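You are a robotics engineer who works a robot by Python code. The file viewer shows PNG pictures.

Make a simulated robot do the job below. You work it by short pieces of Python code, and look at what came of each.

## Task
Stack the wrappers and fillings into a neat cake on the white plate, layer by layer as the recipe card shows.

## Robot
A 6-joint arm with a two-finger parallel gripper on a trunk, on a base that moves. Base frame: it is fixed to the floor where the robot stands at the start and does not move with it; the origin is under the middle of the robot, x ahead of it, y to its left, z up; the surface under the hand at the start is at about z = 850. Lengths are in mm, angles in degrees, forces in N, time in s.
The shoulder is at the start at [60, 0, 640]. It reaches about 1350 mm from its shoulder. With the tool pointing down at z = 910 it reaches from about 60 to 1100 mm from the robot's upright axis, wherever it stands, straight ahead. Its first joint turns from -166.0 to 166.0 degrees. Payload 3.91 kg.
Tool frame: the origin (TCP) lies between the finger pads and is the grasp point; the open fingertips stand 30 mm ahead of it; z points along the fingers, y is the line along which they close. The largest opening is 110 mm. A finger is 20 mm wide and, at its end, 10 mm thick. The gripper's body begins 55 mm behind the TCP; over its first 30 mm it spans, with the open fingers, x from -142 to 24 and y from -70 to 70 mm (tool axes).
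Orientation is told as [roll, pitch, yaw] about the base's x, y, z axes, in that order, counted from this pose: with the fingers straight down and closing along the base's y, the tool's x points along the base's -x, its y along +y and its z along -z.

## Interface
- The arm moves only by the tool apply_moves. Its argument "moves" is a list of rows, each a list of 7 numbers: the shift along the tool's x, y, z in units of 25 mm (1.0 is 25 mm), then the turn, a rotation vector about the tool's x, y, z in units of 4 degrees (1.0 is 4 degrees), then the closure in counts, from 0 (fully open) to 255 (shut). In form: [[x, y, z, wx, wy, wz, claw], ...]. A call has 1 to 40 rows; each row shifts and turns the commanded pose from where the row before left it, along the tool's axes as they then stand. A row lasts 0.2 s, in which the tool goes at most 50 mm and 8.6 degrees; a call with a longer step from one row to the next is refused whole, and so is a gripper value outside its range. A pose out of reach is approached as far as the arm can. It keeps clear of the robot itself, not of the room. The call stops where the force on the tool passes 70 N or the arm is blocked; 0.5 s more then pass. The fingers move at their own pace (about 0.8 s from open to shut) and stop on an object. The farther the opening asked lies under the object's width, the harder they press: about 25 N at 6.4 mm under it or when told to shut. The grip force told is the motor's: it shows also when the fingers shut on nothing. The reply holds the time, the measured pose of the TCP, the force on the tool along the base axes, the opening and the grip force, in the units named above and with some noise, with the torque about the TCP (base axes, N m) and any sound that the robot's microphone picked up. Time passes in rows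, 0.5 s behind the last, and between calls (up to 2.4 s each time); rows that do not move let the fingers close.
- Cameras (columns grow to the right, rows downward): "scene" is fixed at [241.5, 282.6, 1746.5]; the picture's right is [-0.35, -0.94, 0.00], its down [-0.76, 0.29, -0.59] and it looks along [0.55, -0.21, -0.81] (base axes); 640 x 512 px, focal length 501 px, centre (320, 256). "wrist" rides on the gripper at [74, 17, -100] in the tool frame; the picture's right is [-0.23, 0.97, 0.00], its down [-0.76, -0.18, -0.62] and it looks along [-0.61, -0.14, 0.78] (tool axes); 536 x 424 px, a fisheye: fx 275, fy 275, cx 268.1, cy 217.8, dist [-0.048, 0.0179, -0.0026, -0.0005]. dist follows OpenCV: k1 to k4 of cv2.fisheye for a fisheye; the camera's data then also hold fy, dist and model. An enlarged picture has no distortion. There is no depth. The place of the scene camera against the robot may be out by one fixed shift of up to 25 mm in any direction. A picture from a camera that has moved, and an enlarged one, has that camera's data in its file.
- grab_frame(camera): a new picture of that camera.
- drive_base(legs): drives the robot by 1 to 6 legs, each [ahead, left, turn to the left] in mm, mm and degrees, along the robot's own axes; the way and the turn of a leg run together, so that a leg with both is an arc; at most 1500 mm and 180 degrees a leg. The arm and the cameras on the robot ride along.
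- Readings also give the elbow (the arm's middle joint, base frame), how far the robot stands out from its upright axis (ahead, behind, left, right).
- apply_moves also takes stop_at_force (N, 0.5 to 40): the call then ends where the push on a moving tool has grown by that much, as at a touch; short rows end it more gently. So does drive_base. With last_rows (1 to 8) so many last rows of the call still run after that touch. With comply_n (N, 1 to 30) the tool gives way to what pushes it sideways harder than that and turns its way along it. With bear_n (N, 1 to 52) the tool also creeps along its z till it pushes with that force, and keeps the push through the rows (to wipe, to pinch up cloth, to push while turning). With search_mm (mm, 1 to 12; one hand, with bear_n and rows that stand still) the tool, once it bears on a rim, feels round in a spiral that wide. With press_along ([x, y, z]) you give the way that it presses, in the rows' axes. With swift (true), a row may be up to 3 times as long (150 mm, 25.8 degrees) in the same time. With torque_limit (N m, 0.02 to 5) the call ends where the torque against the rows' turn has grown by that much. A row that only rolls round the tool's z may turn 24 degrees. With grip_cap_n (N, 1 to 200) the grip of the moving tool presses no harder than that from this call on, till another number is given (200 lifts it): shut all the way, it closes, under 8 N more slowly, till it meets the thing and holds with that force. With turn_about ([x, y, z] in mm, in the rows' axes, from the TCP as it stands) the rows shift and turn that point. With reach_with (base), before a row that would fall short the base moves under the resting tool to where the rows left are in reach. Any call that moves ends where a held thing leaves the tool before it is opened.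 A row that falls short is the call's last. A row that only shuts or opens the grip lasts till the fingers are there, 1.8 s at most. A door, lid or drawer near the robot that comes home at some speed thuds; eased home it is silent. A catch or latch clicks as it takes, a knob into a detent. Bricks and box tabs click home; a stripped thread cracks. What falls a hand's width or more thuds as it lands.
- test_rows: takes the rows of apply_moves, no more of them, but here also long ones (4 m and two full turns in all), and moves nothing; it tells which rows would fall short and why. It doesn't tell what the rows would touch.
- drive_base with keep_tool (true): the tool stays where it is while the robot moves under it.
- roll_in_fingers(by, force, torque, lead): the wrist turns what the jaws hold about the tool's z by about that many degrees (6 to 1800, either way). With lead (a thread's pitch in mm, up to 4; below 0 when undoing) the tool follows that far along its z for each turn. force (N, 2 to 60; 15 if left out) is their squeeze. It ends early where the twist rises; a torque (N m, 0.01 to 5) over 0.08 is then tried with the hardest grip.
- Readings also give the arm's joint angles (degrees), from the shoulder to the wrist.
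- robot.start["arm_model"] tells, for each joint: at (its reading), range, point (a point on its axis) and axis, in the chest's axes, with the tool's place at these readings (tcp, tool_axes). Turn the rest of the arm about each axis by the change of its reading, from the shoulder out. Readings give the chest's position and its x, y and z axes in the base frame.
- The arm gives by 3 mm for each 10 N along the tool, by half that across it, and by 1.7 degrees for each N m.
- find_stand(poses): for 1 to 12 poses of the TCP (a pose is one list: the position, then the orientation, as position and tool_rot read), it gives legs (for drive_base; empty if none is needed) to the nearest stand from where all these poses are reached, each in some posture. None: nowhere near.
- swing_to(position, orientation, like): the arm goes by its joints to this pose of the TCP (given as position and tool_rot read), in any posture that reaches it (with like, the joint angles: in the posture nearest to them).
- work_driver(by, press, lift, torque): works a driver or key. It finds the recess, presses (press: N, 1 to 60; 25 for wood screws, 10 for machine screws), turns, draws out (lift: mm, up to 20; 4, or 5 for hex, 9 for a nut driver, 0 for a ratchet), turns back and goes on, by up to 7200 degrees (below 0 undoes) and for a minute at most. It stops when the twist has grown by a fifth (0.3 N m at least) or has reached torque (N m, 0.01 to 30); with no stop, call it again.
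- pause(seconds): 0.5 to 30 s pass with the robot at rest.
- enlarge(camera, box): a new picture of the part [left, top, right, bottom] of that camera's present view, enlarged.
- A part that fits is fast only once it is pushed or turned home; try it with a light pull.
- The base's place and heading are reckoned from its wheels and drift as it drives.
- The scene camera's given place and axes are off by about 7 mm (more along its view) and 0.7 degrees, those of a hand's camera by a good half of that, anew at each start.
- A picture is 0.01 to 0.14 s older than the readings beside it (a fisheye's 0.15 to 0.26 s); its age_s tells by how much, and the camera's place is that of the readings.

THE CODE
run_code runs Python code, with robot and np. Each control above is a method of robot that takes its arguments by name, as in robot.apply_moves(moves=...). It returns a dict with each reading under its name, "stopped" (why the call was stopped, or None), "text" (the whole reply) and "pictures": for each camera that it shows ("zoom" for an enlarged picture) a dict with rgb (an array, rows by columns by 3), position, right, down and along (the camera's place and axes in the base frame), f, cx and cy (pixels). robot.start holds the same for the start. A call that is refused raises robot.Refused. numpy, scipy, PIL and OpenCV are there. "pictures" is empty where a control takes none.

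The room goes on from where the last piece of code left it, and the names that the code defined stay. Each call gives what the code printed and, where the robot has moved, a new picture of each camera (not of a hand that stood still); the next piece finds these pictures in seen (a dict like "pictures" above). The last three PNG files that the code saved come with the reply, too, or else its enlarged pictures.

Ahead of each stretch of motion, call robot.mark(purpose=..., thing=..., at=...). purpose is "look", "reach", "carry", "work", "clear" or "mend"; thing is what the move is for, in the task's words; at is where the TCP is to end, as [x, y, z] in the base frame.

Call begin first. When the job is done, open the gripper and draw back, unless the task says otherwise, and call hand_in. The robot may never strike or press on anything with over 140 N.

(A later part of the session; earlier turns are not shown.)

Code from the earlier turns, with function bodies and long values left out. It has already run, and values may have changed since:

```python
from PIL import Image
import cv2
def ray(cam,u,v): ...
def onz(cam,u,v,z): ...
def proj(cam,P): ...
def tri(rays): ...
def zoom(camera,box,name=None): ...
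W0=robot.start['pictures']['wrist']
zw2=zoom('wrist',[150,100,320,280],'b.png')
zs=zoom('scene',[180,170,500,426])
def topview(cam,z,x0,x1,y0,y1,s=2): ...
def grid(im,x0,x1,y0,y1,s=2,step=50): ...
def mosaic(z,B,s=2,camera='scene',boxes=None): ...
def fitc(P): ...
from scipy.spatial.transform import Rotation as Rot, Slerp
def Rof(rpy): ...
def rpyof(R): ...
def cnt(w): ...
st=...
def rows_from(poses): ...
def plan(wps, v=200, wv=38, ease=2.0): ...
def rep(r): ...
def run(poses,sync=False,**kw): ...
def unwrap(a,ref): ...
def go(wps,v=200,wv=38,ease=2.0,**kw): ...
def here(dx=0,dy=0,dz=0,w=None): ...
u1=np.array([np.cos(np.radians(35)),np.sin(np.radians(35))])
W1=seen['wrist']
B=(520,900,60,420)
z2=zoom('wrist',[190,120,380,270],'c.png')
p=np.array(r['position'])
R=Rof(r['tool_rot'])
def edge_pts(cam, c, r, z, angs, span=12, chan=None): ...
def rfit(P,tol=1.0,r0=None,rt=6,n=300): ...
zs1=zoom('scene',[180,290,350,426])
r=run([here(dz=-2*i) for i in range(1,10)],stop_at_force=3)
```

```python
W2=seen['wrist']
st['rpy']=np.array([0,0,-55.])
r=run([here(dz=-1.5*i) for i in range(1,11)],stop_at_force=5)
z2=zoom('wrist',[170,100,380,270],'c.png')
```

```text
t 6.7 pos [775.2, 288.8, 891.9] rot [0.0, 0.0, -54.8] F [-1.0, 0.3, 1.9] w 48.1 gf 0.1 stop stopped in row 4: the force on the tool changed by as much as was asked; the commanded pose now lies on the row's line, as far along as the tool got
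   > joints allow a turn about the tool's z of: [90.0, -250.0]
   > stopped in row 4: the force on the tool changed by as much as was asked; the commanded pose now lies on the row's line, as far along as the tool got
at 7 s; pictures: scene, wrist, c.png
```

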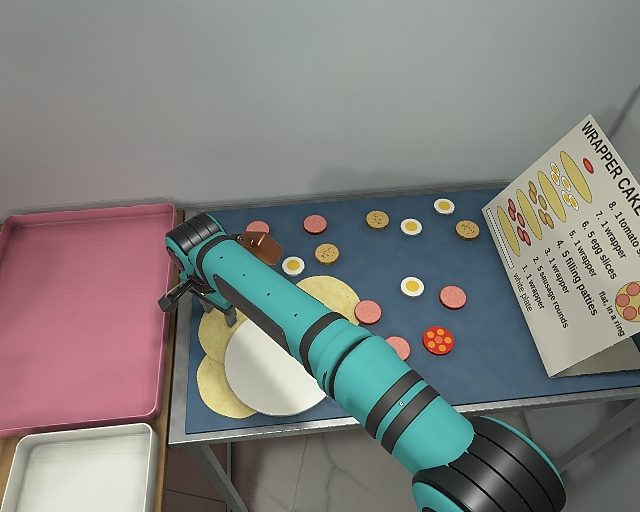

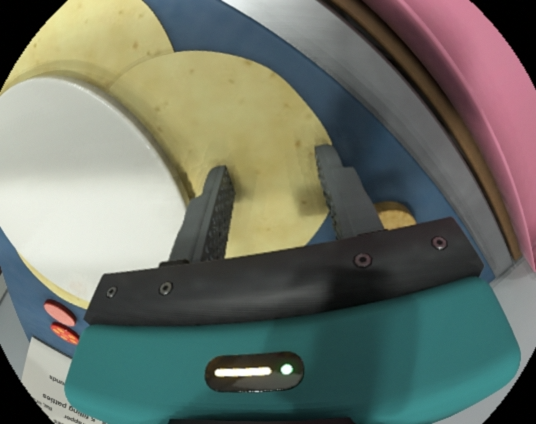

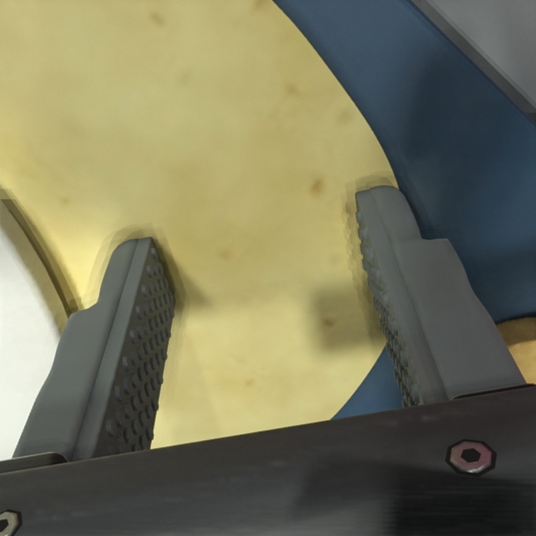

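```python
W3=seen['wrist']
def ncc_height(c1,c2,B,zs_,s=2,sh=0):
    out=[]
    for z in zs_:
        a=topview(c1,z,*B,s).astype(np.float32)[...,2];b=topview(c2,z,*B,s).astype(np.float32)[...,2]
        a=cv2.GaussianBlur(a,(0,0),1)-cv2.GaussianBlur(a,(0,0),6);b=cv2.GaussianBlur(b,(0,0),1)-cv2.GaussianBlur(b,(0,0),6)
        out.append((z,round(float((a*b).sum()/np.sqrt((a*a).sum()*(b*b).sum())),3)))
    return out
for zz_ in (850,853,856,859,862,865):
    print(zz_,[rfit(edge_pts(c,(742,265),80,zz_,list(range(10,125,3))+list(range(-80,0,3)),14,chan=[1,0,-0.5]),tol=2.5,r0=80,rt=12) for c in (W0,W1,W3,zs)])
for zz_ in (863,866,869,872,875):
    print(zz_,[rfit(edge_pts(c,(642,204),111,zz_,range(0,360,3),14,chan=[0,0,1]),r0=110,rt=12) for c in (W0,W1,W3,zs)])
B=(680,840,200,380)
a=topview(W1,857,*B,3);b=topview(W3,857,*B,3)
Image.fromarray(np.hstack([grid(a,*B,3),grid(b,*B,3)])).save('a.png')
```

```text
850 [(array([737. , 264.8]), np.float64(81.1), np.float64(0.82), 38, 66), (array([740.7, 262.5]), np.float64(82.1), np.float64(1.04), 59, 66), (array([740.2, 272.3]), np.float64(73.9), np.float64(1.13), 46, 66), (array([743.4, 269.3]), np.float64(79.9), np.float64(0.84), 64, 66)]
853 [(array([735.8, 266.6]), np.float64(79.9), np.float64(0.82), 40, 66), (array([740.6, 263.9]), np.float64(80.9), np.float64(0.99), 57, 66), (array([739.1, 271.9]), np.float64(74.4), np.float64(1.07), 38, 66), (array([741.6, 269.4]), np.float64(79.7), np.float64(0.89), 65, 66)]
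856 [(array([732. , 267.8]), np.float64(79.5), np.float64(0.85), 42, 66), (array([740.7, 265.5]), np.float64(79.5), np.float64(0.95), 57, 66), (array([740.7, 268.2]), np.float64(78.0), np.float64(1.16), 44, 66), (array([740. , 269.5]), np.float64(79.4), np.float64(0.88), 65, 66)]
859 [(array([732. , 269.5]), np.float64(78.2), np.float64(0.95), 43, 66), (array([740.8, 267.3]), np.float64(78.1), np.float64(0.98), 57, 66), (array([740.9, 271.1]), np.float64(75.6), np.float64(1.16), 44, 66), (array([738.2, 269.4]), np.float64(79.3), np.float64(0.85), 66, 66)]
862 [(array([729.8, 270.2]), np.float64(78.1), np.float64(1.09), 40, 66), (array([740.9, 268.8]), np.float64(76.8), np.float64(0.99), 57, 66), (array([740.2, 272. ]), np.float64(74.9), np.float64(0.98), 41, 66), (array([736.7, 269.5]), np.float64(78.8), np.float64(0.9), 66, 66)]
865 [(array([725.8, 270.4]), np.float64(78.9), np.float64(0.99), 32, 66), (array([740.9, 270.5]), np.float64(75.4), np.float64(1.03), 57, 66), (array([739.3, 271.6]), np.float64(75.4), np.float64(0.75), 39, 66), (array([735.1, 269.6]), np.float64(78.5), np.float64(0.86), 66, 66)]
863 [(array([638.5, 204.8]), np.float64(110.2), np.float64(0.53), 84, 120), (array([638.4, 199.9]), np.float64(112.3), np.float64(0.52), 70, 120), (array([638.2, 204.5]), np.float64(110.1), np.float64(0.28), 35, 89), (array([643.6, 206.9]), np.float64(110.5), np.float64(0.29), 86, 120)]
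866 [(array([637. , 206.7]), np.float64(109.5), np.float64(0.53), 77, 120), (array([641.2, 202.5]), np.float64(110.9), np.float64(0.49), 69, 118), (array([640.3, 207.2]), np.float64(108.5), np.float64(0.29), 37, 88), (array([642.4, 207. ]), np.float64(110.0), np.float64(0.28), 85, 120)]
869 [(array([635.2, 208.6]), np.float64(108.6), np.float64(0.49), 84, 120), (array([641.9, 205.8]), np.float64(108.2), np.float64(0.49), 68, 112), (array([643. , 211.3]), np.float64(105.5), np.float64(0.38), 40, 87), (array([640.9, 207.3]), np.float64(109.7), np.float64(0.24), 85, 120)]
872 [(array([633.2, 210.4]), np.float64(107.7), np.float64(0.49), 80, 120), (array([644.8, 208.2]), np.float64(107.0), np.float64(0.44), 62, 108), (array([644.8, 212.6]), np.float64(105.2), np.float64(0.31), 29, 86), (array([639.5, 207.6]), np.float64(109.4), np.float64(0.27), 87, 120)]
875 [(array([631.7, 212.9]), np.float64(106.3), np.float64(0.54), 77, 120), (array([645.6, 210.7]), np.float64(104.7), np.float64(0.46), 64, 106), (array([646.7, 205.5]), np.float64(113.2), np.float64(0.41), 26, 85), (array([638.2, 207.9]), np.float64(109.0), np.float64(0.3), 90, 120)]
at 7 s; pictures: a.png
```

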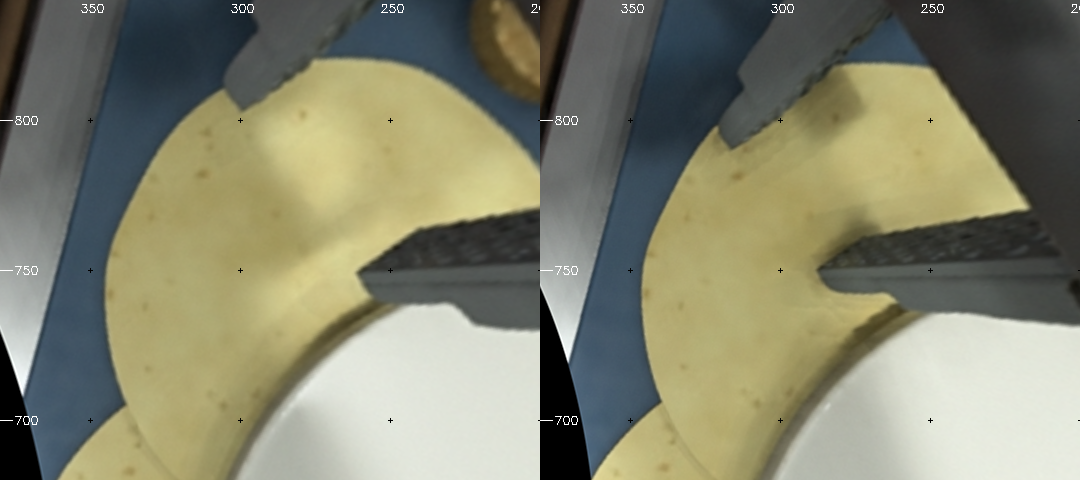

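```python
from scipy.optimize import least_squares
r0=robot.start;Rs=Rof(r0['tool_rot']);ps=np.array(r0['position'])
camT={'position':Rs.T@(W0['position']-ps),'right':Rs.T@W0['right'],'down':Rs.T@W0['down'],'along':Rs.T@W0['along']}
print(camT)
r=st['last'];Rs2=Rof(r['tool_rot']);print(Rs2.T@(W3['position']-r['position']))
zl=zoom('wrist',[195,150,255,210],'a.png');zr=zoom('wrist',[295,135,355,195],'b.png')
for z in (zl,zr):print({a:b for a,b in z.items() if a in('f','cx','cy')})
Image.fromarray(cv2.resize(W0['rgb'][125:195,350:420],None,fx=8,fy=8,interpolation=cv2.INTER_CUBIC)).save('c.png')
```

```text
{'position': array([ 74.30066153,  17.10032585, -97.60046389]), 'right': array([-2.24801806e-01,  9.74494282e-01, -5.93164699e-04]), 'down': array([-0.76201978, -0.17615622, -0.62312442]), 'along': array([-0.60731258, -0.13957768,  0.78218603])}
[ 75.28175512  17.4936373  -97.5       ]
{'f': 1999.5, 'cx': 595.7, 'cy': 555.8}
{'f': 1999.5, 'cx': -171.7, 'cy': 676.1}
at 7 s; pictures: a.png, b.png, c.png
```

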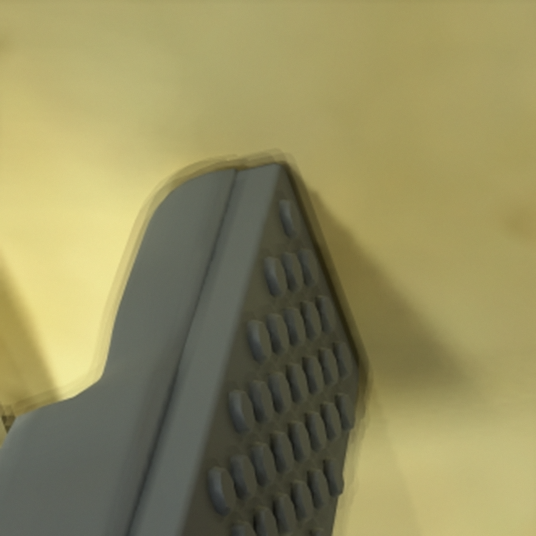

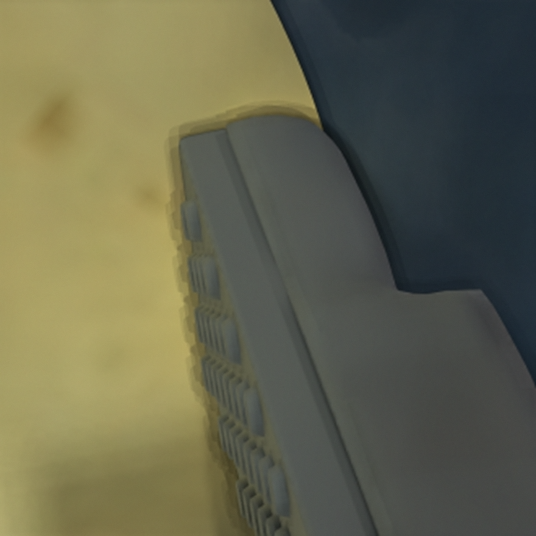

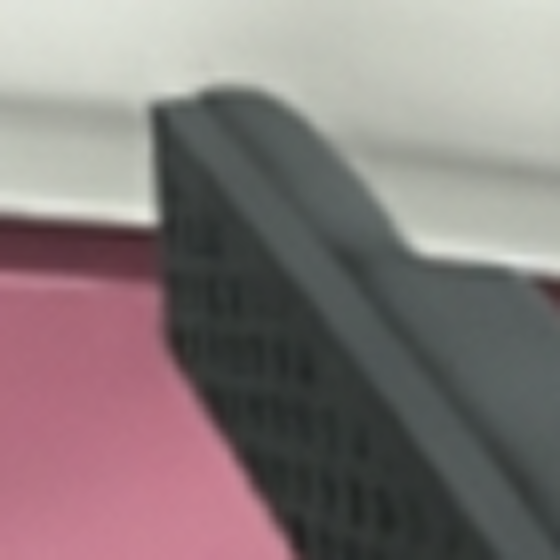

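```python
CT={'position':np.array([74.6,17.2,-97.5]),'right':camT['right'],'down':camT['down'],'along':camT['along']}
obs=[(zl,(284,164),(10,-24.05,30)),(zl,(361,372),(-10,-24.05,30)),(zr,(180,140),(10,24.05,30)),
     (zw2,(123,248),(10,-55,30)),(zw2,(159,318),(-10,-55,30)),(W0,(368.6,137.4),(10,55,30)),(W0,(370.4,167.3),(-10,55,30))]
def camfix(c,x,base=CT):
    Rr=Rot.from_rotvec(x[3:6],degrees=True).as_matrix()
    return {**c,'position':base['position']+x[:3],'right':Rr@base['right'],'down':Rr@base['down'],'along':Rr@base['along']}
def res(x):
    o=[]
    for c,uv,P in obs:
        P=np.array(P,float);P[1]+=np.sign(P[1])*x[6];P[0]*=1+x[7]
        o+=list((proj(camfix(c,x),P)-uv)/c['f']*150/0.25)
    return np.r_[o,x[:3]/4,x[3:6]/0.4,x[6]/0.7,x[7]/0.05]
s=least_squares(res,np.zeros(8));print(s.x.round(2),res(s.x).round(1))
XC=s.x.copy()
```

```text
[-2.57 -3.93 -6.   -0.21 -0.15  0.23  0.41 -0.06] [-0.2 -0.1 -0.2  0.1 -0.9 -0.4  0.  -0.3  0.5  0.2  0.7  0.6  0.1  0.
 -0.6 -1.  -1.5 -0.5 -0.4  0.6  0.6 -1.1]
at 7 s; pictures: none, as the robot has not moved
```

```python
CTA=np.array([CT['right'],CT['down'],CT['along']]).T
def fix(c):
    A=np.array([c['right'],c['down'],c['along']]).T
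    Rt=A@np.linalg.inv(CTA);Rr=Rot.from_rotvec(XC[3:6],degrees=True).as_matrix()
    A2=Rt@Rr@CTA
    return {**c,'position':np.array(c['position'])+Rt@XC[:3],'right':A2[:,0],'down':A2[:,1],'along':A2[:,2]}
st['rpy']=np.array([0,0,-55.])
robot.mark(purpose='work',thing='first wrapper',at=[775.,289.,891.])
r=run([here()]*3+[here(w=w) for w in (38,26,14,4,0,0,0)],bear_n=10,sync=True)
z2=zoom('wrist',[150,80,400,280],'c.png')
```

```text
t 14.2 pos [774.6, 289.6, 890.7] rot [-0.1, 0.0, -54.8] F [-2.0, 0.8, 9.3] w 4.8 gf 4.3 stop None
   > mean force: [-2.15, -0.01, 9.58]
   > joints allow a turn about the tool's z of: [90.0, -250.0]
at 14 s; pictures: scene, wrist, c.png
```

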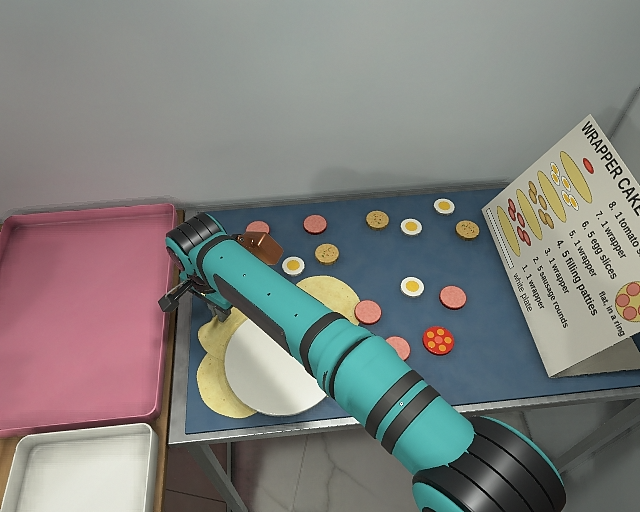

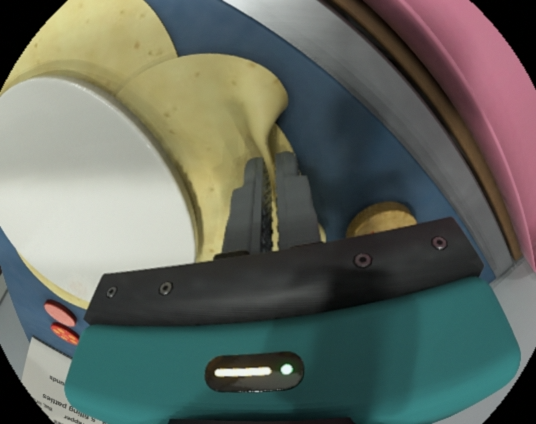

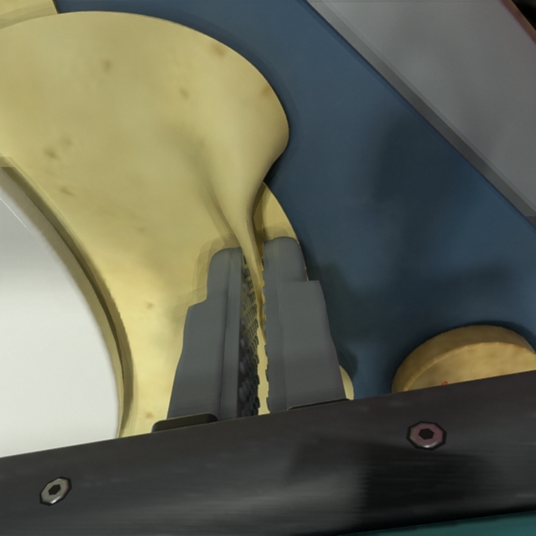

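```python
r=robot.pause(seconds=0.5);print(r['text'])
z=zoom('scene',[180,280,280,360],'a.png')
z2=zoom('wrist',[220,100,330,220],'c.png')
```

```text
t: 14.8
position: [774.6, 289.5, 890.7]
tool_rot: [-0.1, 0.0, -54.8]
force: [-2.4, 0.5, 9.6]
mean force: [-2.64, 0.17, 8.85]
wrist_torque: [0.03, 0.08, 0.0]
width: 4.8
grasp_force: 3.4
joint angles: [-22.0, 17.8, 0.0, 86.5, 0.0, 75.5, 76.8]
elbow: [270.6, 85.8, 1189.2]
robot x, y, heading: [2.6, -0.7, -0.2]
stands out: [867.0, 305.0, 384.0, 305.0]
chest position: [62.6, 1.2, 638.4]
chest axes: [[1.0, 0.0, -0.0034], [0.0, 1.0, -0.0011], [0.0034, 0.0011, 1.0]]
at 15 s; pictures: scene, wrist, a.png, c.png
```

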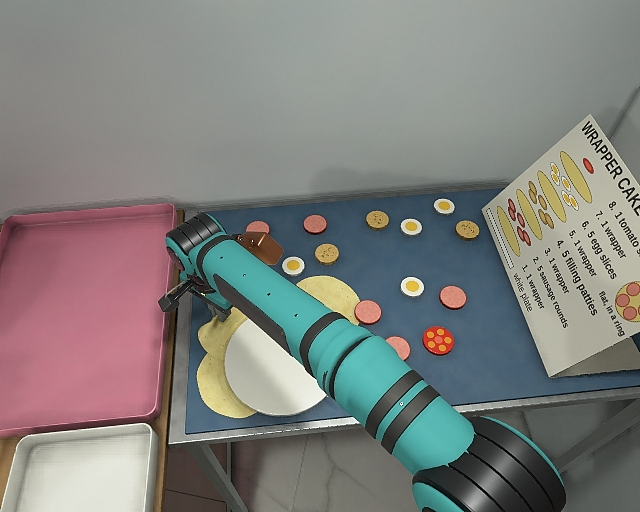

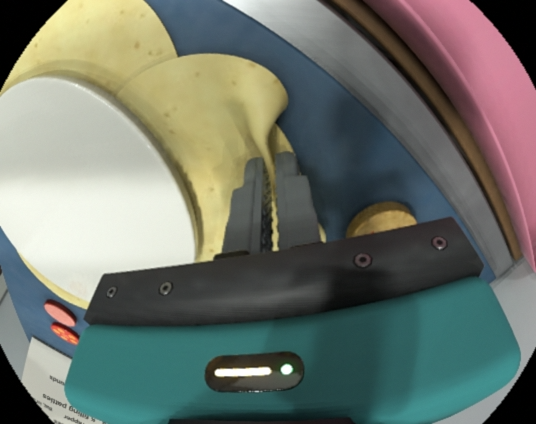

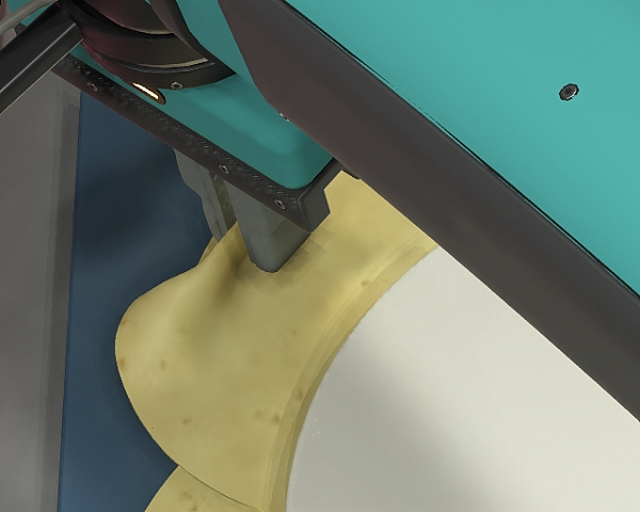

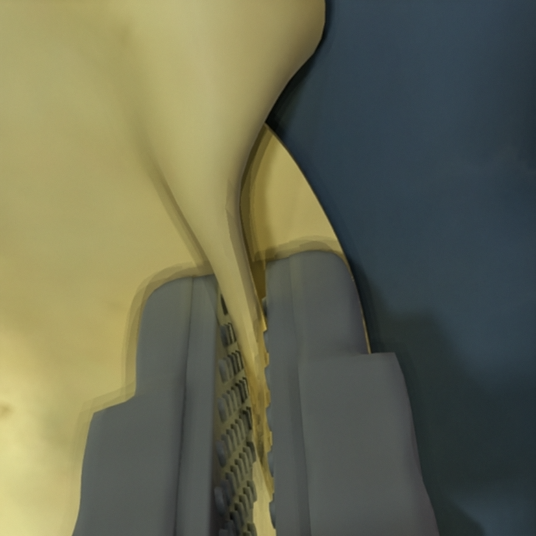

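```python
robot.mark(purpose='carry',thing='first wrapper',at=[783.,295.,935.])
st['w']=0
r=go([here(dx=8*u1[0],dy=8*u1[1],dz=45,w=0)],v=40)
z=zoom('scene',[180,270,370,426],'a.png')
```

```text
t 16.8 pos [780.3, 293.4, 930.9] rot [-0.3, 0.1, -54.8] F [-0.2, -0.5, -0.9] w 3.2 gf 24.8 stop None
   > joints allow a turn about the tool's z of: [90.0, -250.0]
at 17 s; pictures: scene, wrist, a.png
```

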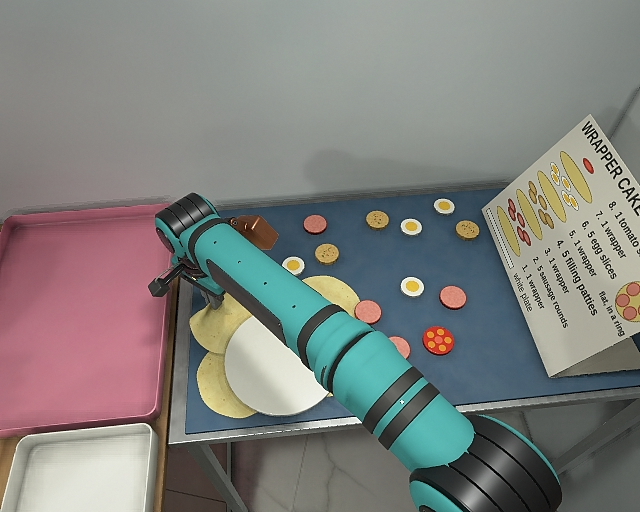

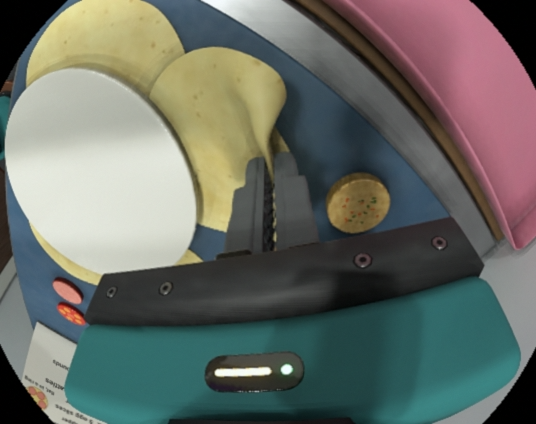

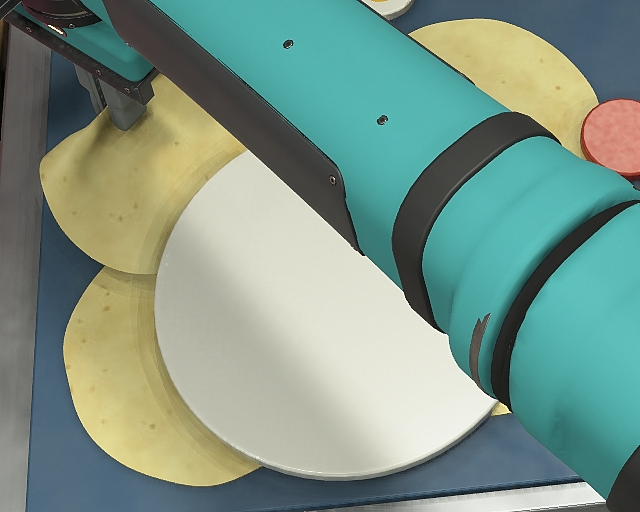

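```python
def plate_scene(z=None,c0=(642,207)):
    z=z or zoom('scene',[190,280,370,426])
    return rfit(edge_pts(z,c0,110,866,range(0,360,3),10,chan=[0,0,1]),r0=110,rt=2,tol=0.7)
print(plate_scene(z))
def sync():
    r=st['last'];st['p']=np.array(r['position'],float)
sync()
r=go([here(dx=14*u1[0],dy=14*u1[1],dz=85,w=0)],v=70)
z=zoom('scene',[160,250,370,426],'a.png')
print(plate_scene())
```

```text
(array([641.7, 207.4]), np.float64(109.8), np.float64(0.23), 67, 120)
t 18.9 pos [793.9, 302.7, 1016.9] rot [-0.2, 0.0, -54.8] F [1.1, -0.5, 0.0] w 3.2 gf 25.1 stop None
   > joints allow a turn about the tool's z of: [90.0, -250.0]
(array([641.8, 207.2]), np.float64(109.9), np.float64(0.17), 69, 120)
at 21 s; pictures: scene, wrist, a.png
```

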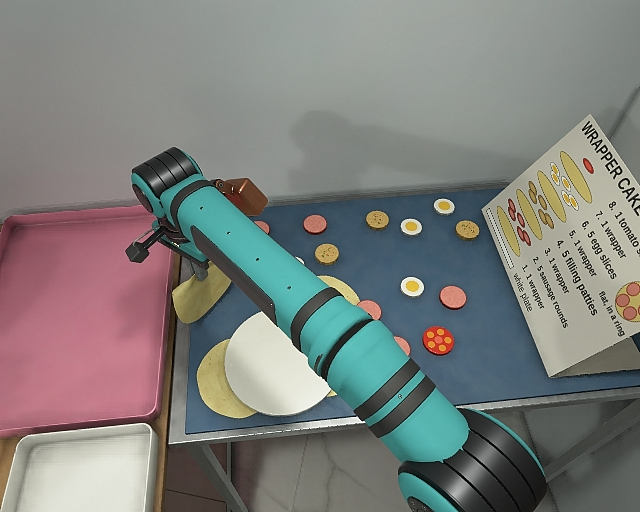

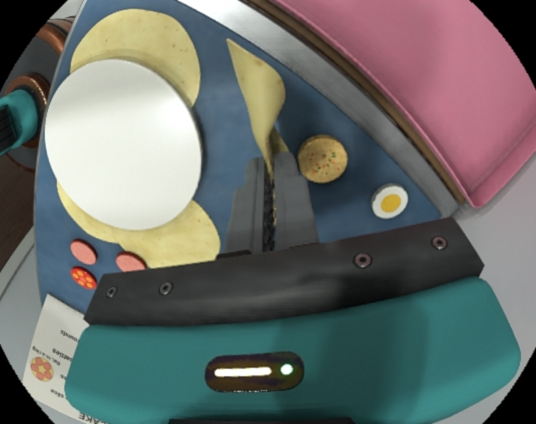

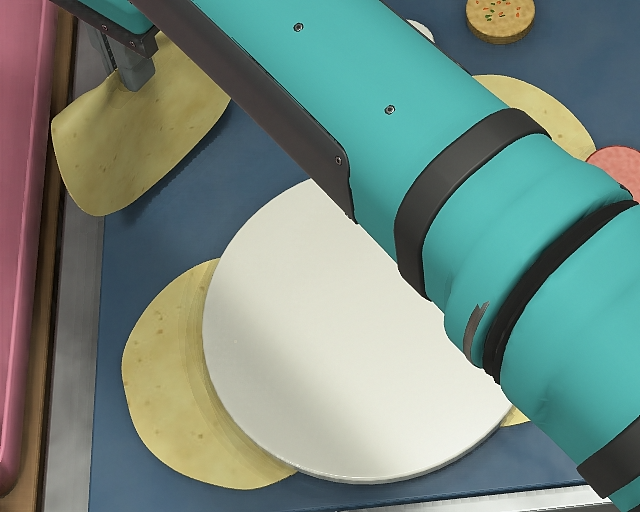

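```python
za=zoom('scene',[160,245,250,335],'a.png')
zb=zoom('wrist',[190,20,340,200],'b.png')
Wc=fix(seen['wrist'])
for zz_ in (866,869,872):
    print(zz_,rfit(edge_pts(Wc,(642,204),110,zz_,range(0,360,3),12,chan=[0,0,1]),r0=110,rt=12))
print(Wc['position'])
r=st['last'];p=np.array(r['position']);R=Rof(r['tool_rot'])
# scene rays against the hanging plane through the fingers
def onplane(cam,u,v,p0,n):
    o,d=ray(cam,u,v);return o+d*((p0-o)@n)/(d@n)
print(proj(za,p+R@[10,-11.6,30]),proj(za,p+R@[-10,-11.6,30]))
n=R[:,1]
xs=np.arange(100,-100,-0.33);zs_=np.arange(-20,170,0.33)
X,Z=np.meshgrid(xs,zs_)
Pw=p+X[...,None]*R[:,0]+Z[...,None]*R[:,2]-3*R[:,1]
q=Pw-za['position'];uu=za['cx']+za['f']*(q@za['right'])/(q@za['along']);vv=za['cy']+za['f']*(q@za['down'])/(q@za['along'])
Image.fromarray(cv2.remap(za['rgb'],uu.astype(np.float32),vv.astype(np.float32),cv2.INTER_LINEAR)).save('c.png')
```

```text
866 (array([639. , 198.7]), np.float64(111.4), np.float64(0.51), 98, 120)
869 (array([640.7, 200.7]), np.float64(110.1), np.float64(0.52), 102, 120)
872 (array([642.1, 202.6]), np.float64(108.9), np.float64(0.51), 101, 120)
[ 765.48673944  369.64648451 1121.21526802]
[315.79872507 203.1537027 ] [357.76575232 159.95330186]
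at 24 s; pictures: a.png, b.png, c.png
```

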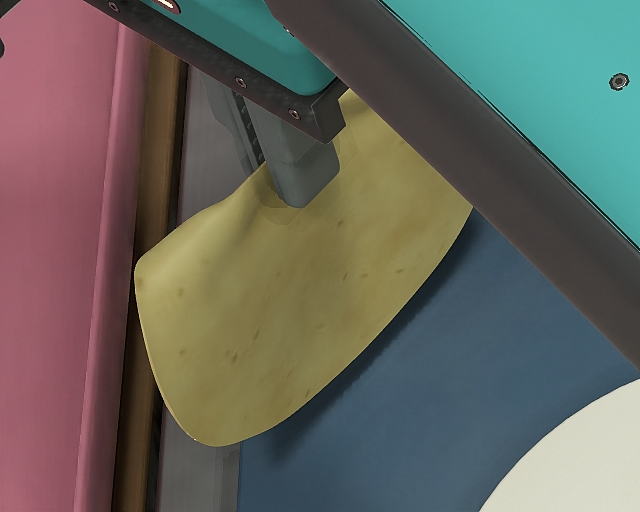

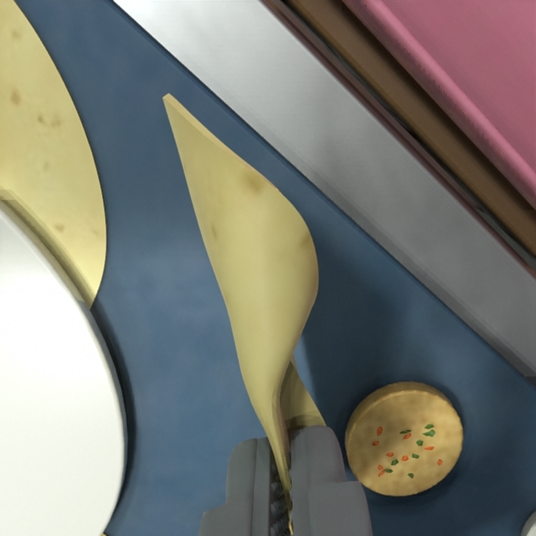

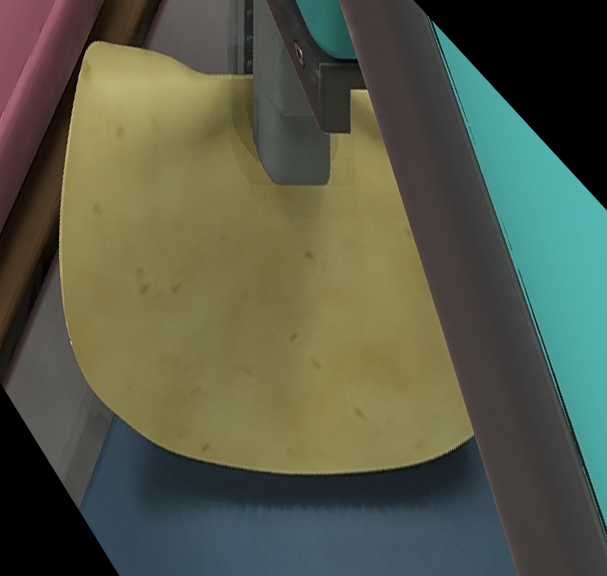

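```python
PC=np.array([640.7,200.7]);ZP=869.
def lay(u,s,h,zb,yaw,w=0,c=None): return [*((PC if c is None else c)+s*u),zb+30+h,0,0,yaw,w]
sync()
robot.mark(purpose='carry',thing='first wrapper',at=[*map(float,PC+18*u1),902.])
r=go([lay(u1,-35,116,ZP,-55),lay(u1,-70,100,ZP,-55),lay(u1,-63,84,ZP,-55),lay(u1,-30,50,ZP,-55),lay(u1,12,10,ZP,-55)],v=[150,80,50,60,60])
Wc=fix(seen['wrist']) if False else fix(r['pictures']['wrist'])
B=(510,770,70,330)
Image.fromarray(grid(topview(Wc,870,*B,3),*B,3)).save('a.png')
z=zoom('scene',[190,280,370,426],'b.png')
```

```text
t 28.8 pos [648.7, 206.9, 908.0] rot [-0.1, 0.1, -54.9] F [0.0, -0.1, 0.8] w 3.2 gf 24.9 stop None
   > joints allow a turn about the tool's z of: [90.0, -240.0]
Traceback (most recent call last):
  File "code20", line 7, in <module>
    Wc=fix(seen['wrist']) if False else fix(r['pictures']['wrist'])
                                            ~~~~~~~~~~~~~^^^^^^^^^
KeyError: 'wrist'
at 29 s; pictures: scene, wrist
```

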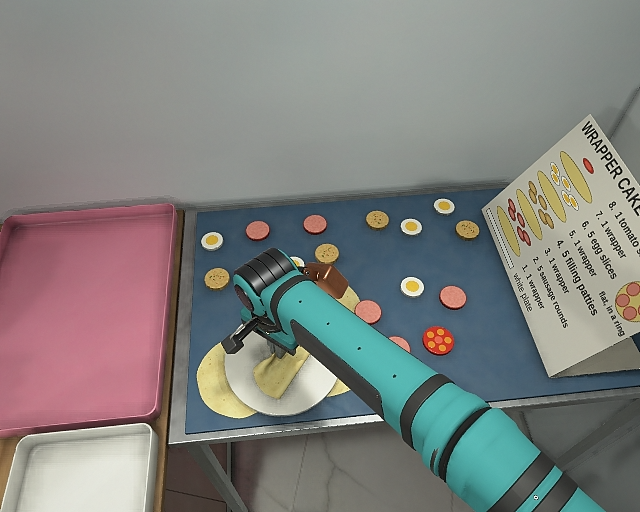

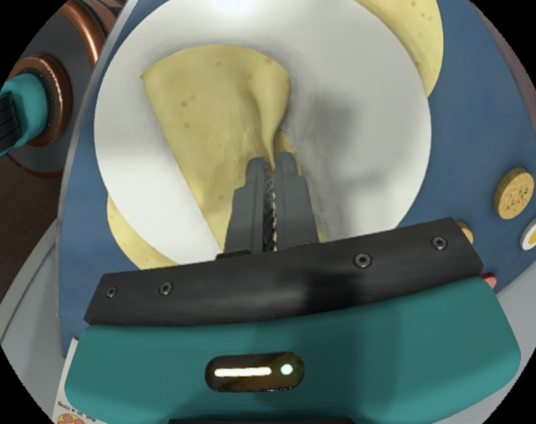

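```python
Wc=fix(seen['wrist'])
B=(510,770,70,330)
Image.fromarray(grid(topview(Wc,872,*B,3),*B,3)).save('a.png')
z=zoom('scene',[235,325,325,410],'b.png')
z=zoom('wrist',[110,25,310,225],'c.png')
```

```text
at 29 s; pictures: a.png, b.png, c.png
```

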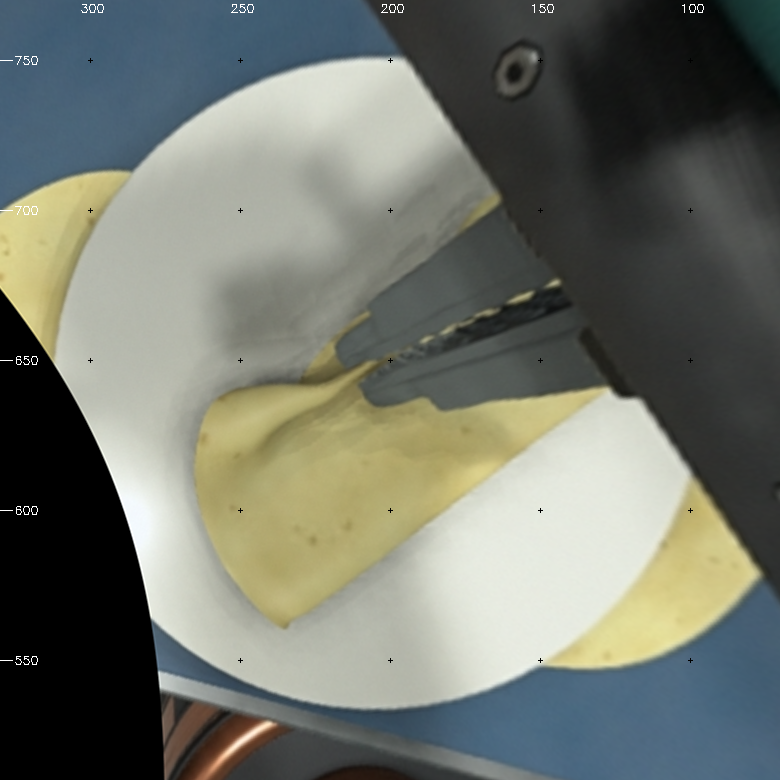

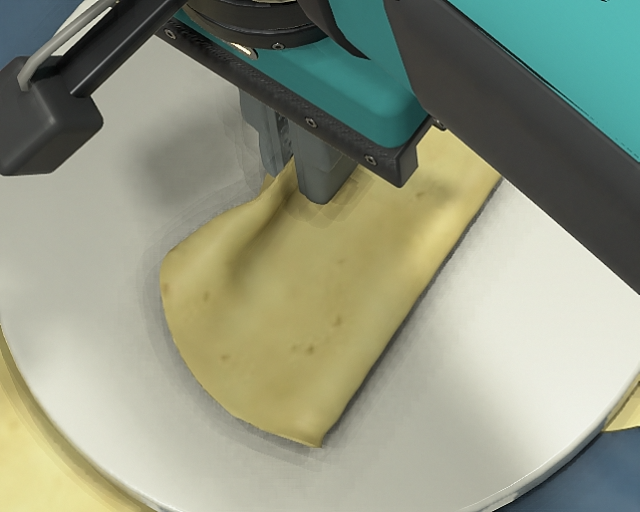

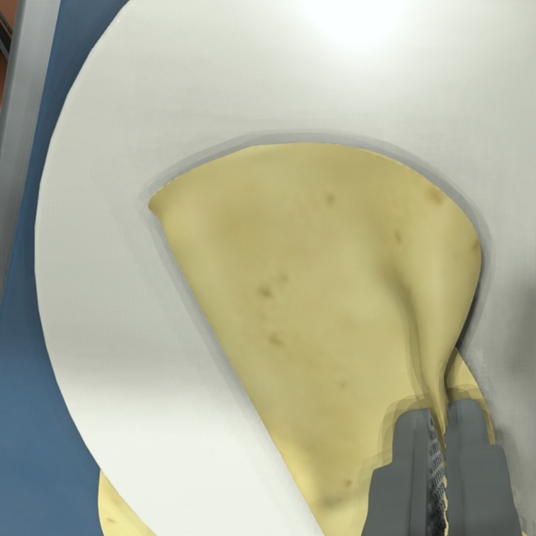

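```python
def snap(cam='wrist'):
    c=robot.grab_frame(camera=cam)['pictures'][cam]
    return fix(c) if cam=='wrist' else c
robot.mark(purpose='mend',thing='first wrapper',at=[*map(float,PC-85*u1),1021.])
r=go([lay(u1,-20,75,ZP,-55),lay(u1,-85,122,ZP,-55)],v=[100,80])
za=zoom('scene',[240,300,360,426],'a.png')
zb=zoom('wrist',[170,10,350,200],'b.png')
```

```text
t 31.5 pos [568.0, 149.9, 1020.4] rot [-0.1, 0.1, -54.9] F [0.1, 0.0, 0.3] w 3.2 gf 25.7 stop None
   > joints allow a turn about the tool's z of: [100.0, -240.0]
at 33 s; pictures: scene, wrist, a.png, b.png
```

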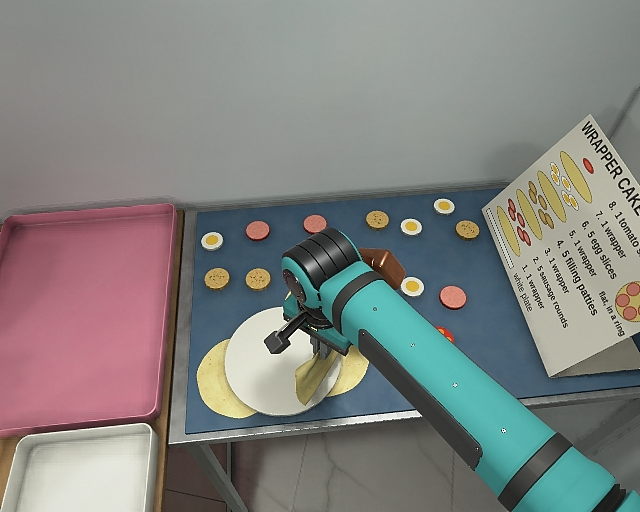

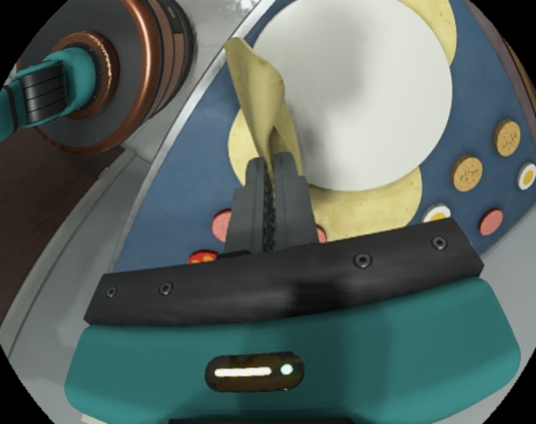

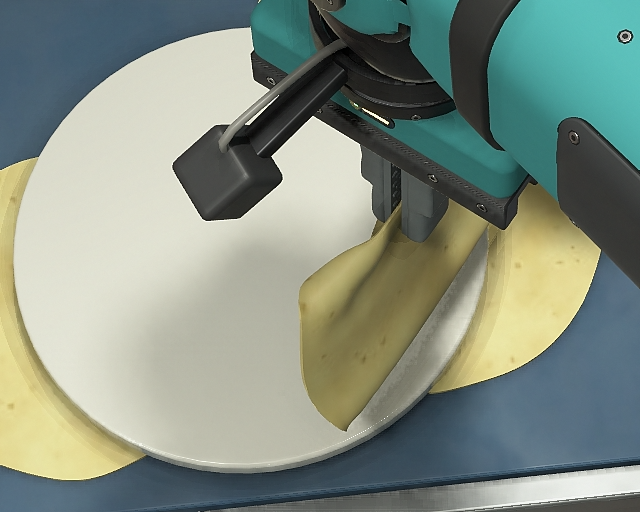

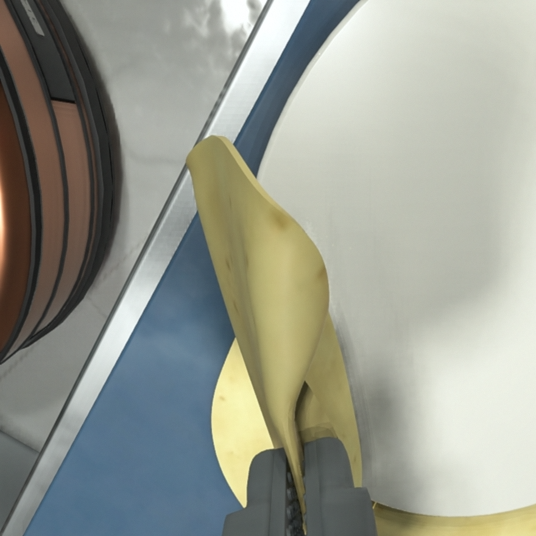

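```python
zb_old=fix(zb)
r=robot.pause(seconds=2);rep(r)
za=zoom('scene',[280,340,350,420],'a.png')
zb=zoom('wrist',[200,20,330,190],'b.png')
p=np.array(r['position']);R=Rof(r['tool_rot'])
for uv in [(330,315),(350,390),(360,480),(188,158),(215,136),(235,340),(272,445)]:
    o,d=ray(zb_old,*uv);o=R.T@(o-p);d=R.T@d
    print(uv,[ (o+d*(z-o[2])/d[2]).round(0) for z in (70,100,125,150)])
```

```text
t 38.3 pos [568.0, 150.0, 1020.5] rot [-0.1, 0.1, -54.9] F [0.3, 0.6, -0.6] w 3.2 gf 25.1 stop None
   > mean force: [0.16, -0.07, -0.09]
(330, 315) [array([28., 17., 70.]), array([ 20.,  18., 100.]), array([ 14.,  18., 125.]), array([  8.,  18., 150.])]
(350, 390) [array([ 4., 19., 70.]), array([ -8.,  20., 100.]), array([-17.,  21., 125.]), array([-27.,  21., 150.])]
(360, 480) [array([-29.,  17.,  70.]), array([-47.,  18., 100.]), array([-61.,  18., 125.]), array([-75.,  18., 150.])]
(188, 158) [array([ 73., -11.,  70.]), array([ 73., -15., 100.]), array([ 73., -19., 125.]), array([ 73., -23., 150.])]
(215, 136) [array([75., -3., 70.]), array([ 76.,  -6., 100.]), array([ 77.,  -8., 125.]), array([ 77., -11., 150.])]
(235, 340) [array([ 27., -12.,  70.]), array([ 20., -17., 100.]), array([ 14., -21., 125.]), array([  7., -25., 150.])]
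(272, 445) [array([ -9., -10.,  70.]), array([-22., -14., 100.]), array([-34., -18., 125.]), array([-45., -22., 150.])]
at 40 s; pictures: scene, wrist, a.png, b.png
```

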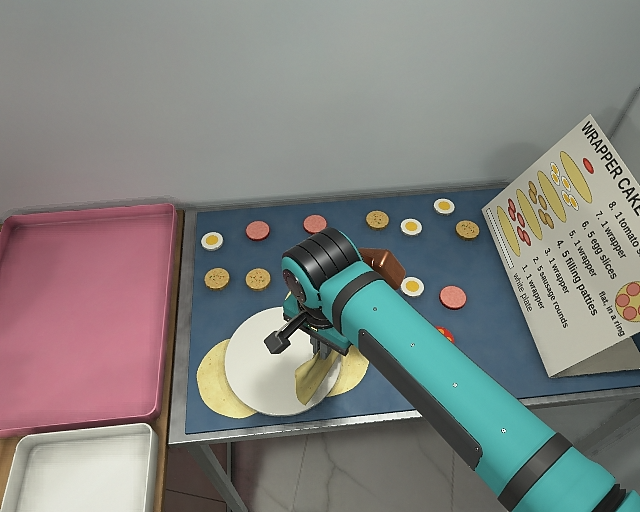

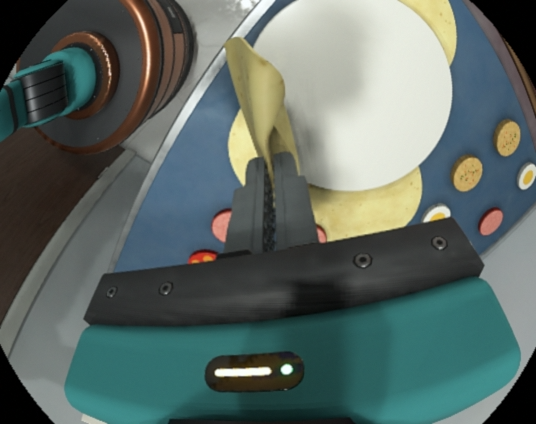

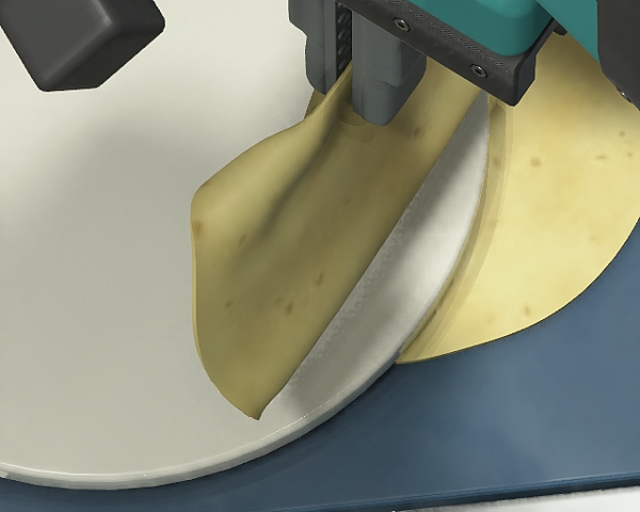

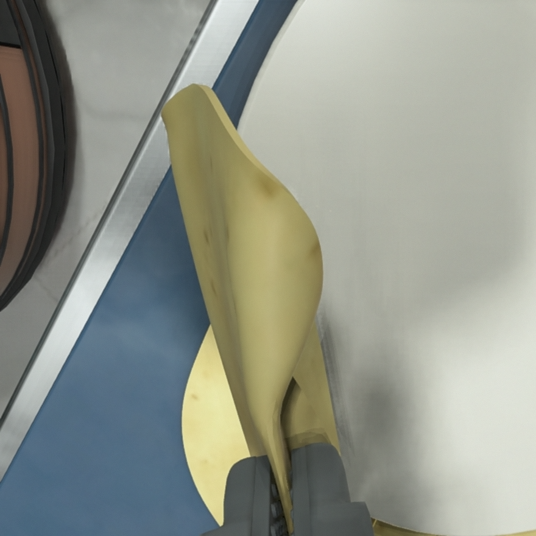

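```python
robot.mark(purpose='mend',thing='first wrapper',at=[*map(float,PC-114*u1),982.])
r=go([lay(u1,-114,83,ZP,-55)],v=60)
za=zoom('scene',[280,350,360,430],'a.png')
zb=zoom('wrist',[200,20,330,190],'b.png')
```

```text
t 42.3 pos [546.6, 134.6, 982.4] rot [0.0, 0.1, -54.9] F [0.1, 0.0, -0.8] w 3.2 gf 25.0 stop None
   > joints allow a turn about the tool's z of: [100.0, -240.0]
at 42 s; pictures: scene, wrist, a.png, b.png
```

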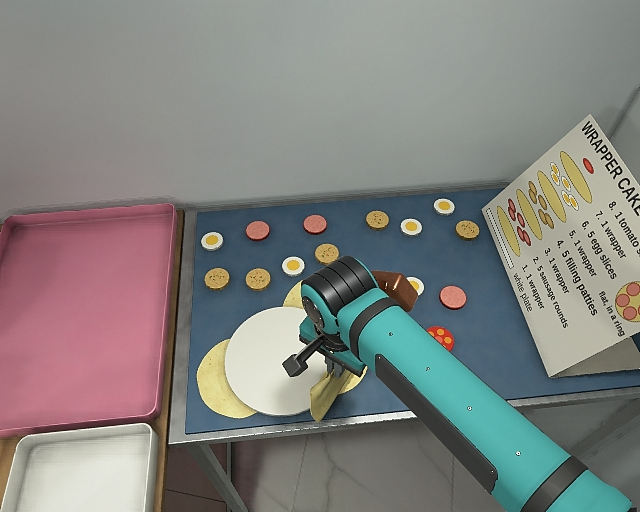

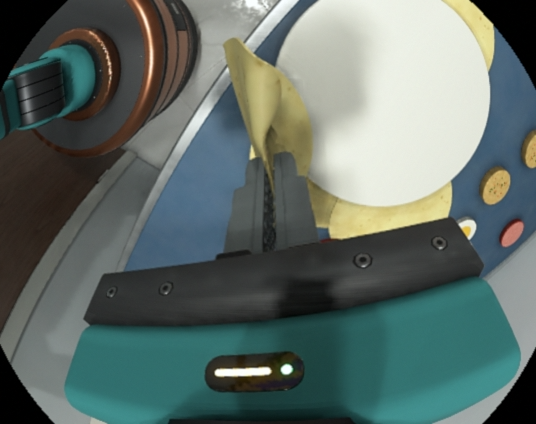

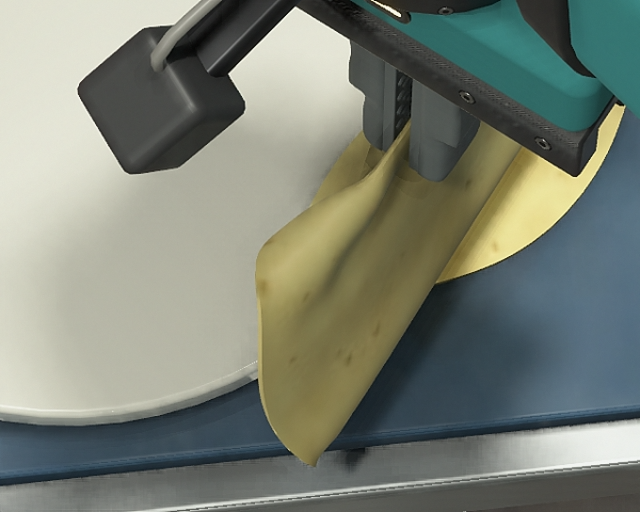

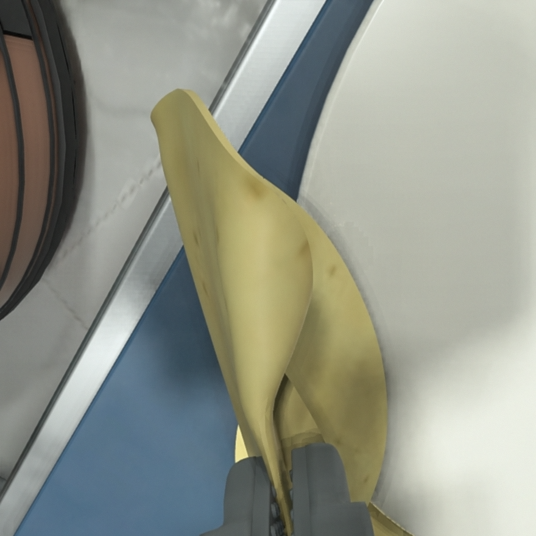

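```python
r=st['last'];p=np.array(r['position']);R=Rof(r['tool_rot']);zbf=fix(zb)
v1=np.array([-u1[1],u1[0]])
def su(P,u=None):
    u=u1 if u is None else u
    d=np.array(P[:2])-PC;return np.array([d@u,d@np.array([-u[1],u[0]]),P[2]-ZP]).round(1)
for uv in [(300,205),(345,262),(375,330),(387,400),(383,460),(370,500)]:
    print(uv,su(onz(zbf,*uv,871)))
print('tcp',su(p))
def fixs(c,d=(0,-6.5,0)): return {**c,'position':np.array(c['position'])+d}
X,e=tri([ray(zbf,152,118),ray(fixs(za),312,466)]);print('corner',su(X),e)
X,e=tri([ray(zbf,257,187),ray(fixs(za),263,287)]);print('speck',su(X),e)
X,e=tri([ray(zbf,303,248),ray(fixs(za),273,243)]);print('speck2',su(X),e)
```

```text
(300, 205) [-100.3   43.2    2. ]
(345, 262) [-90.2  25.7   2. ]
(375, 330) [-84.1   4.2   2. ]
(387, 400) [-83.3 -19.5   2. ]
(383, 460) [-87.5 -41.5   2. ]
(370, 500) [-94.4 -56.8   2. ]
tcp [-115.    -0.2  113.4]
corner [-130.7   71.3   28.6] [np.float64(0.3449694716381017), np.float64(0.34496947163806607)]
speck [-107.2   58.6   95. ] [np.float64(0.3668547596262422), np.float64(0.36685475962614206)]
speck2 [-102.    47.5   92.8] [np.float64(0.8536686144309991), np.float64(0.8536686144309902)]
at 42 s; pictures: none, as the robot has not moved
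```

```python
robot.mark(purpose='mend',thing='first wrapper',at=[*map(float,PC+8*u1),953.])
r=go([lay(u1,-85,90,ZP,-55),lay(u1,-55,90,ZP,-55),lay(u1,-28,81,ZP,-55),lay(u1,-3,64,ZP,-55),lay(u1,8,53,ZP,-55)],v=70)
za=zoom('scene',[230,310,350,426],'a.png')
zb=zoom('wrist',[120,20,340,260],'b.png')
```

```text
t 45.0 pos [645.9, 204.8, 951.8] rot [-0.1, 0.1, -54.9] F [-0.2, -0.8, -0.4] w 3.2 gf 25.0 stop None
   > joints allow a turn about the tool's z of: [90.0, -240.0]
at 45 s; pictures: scene, wrist, a.png, b.png
```

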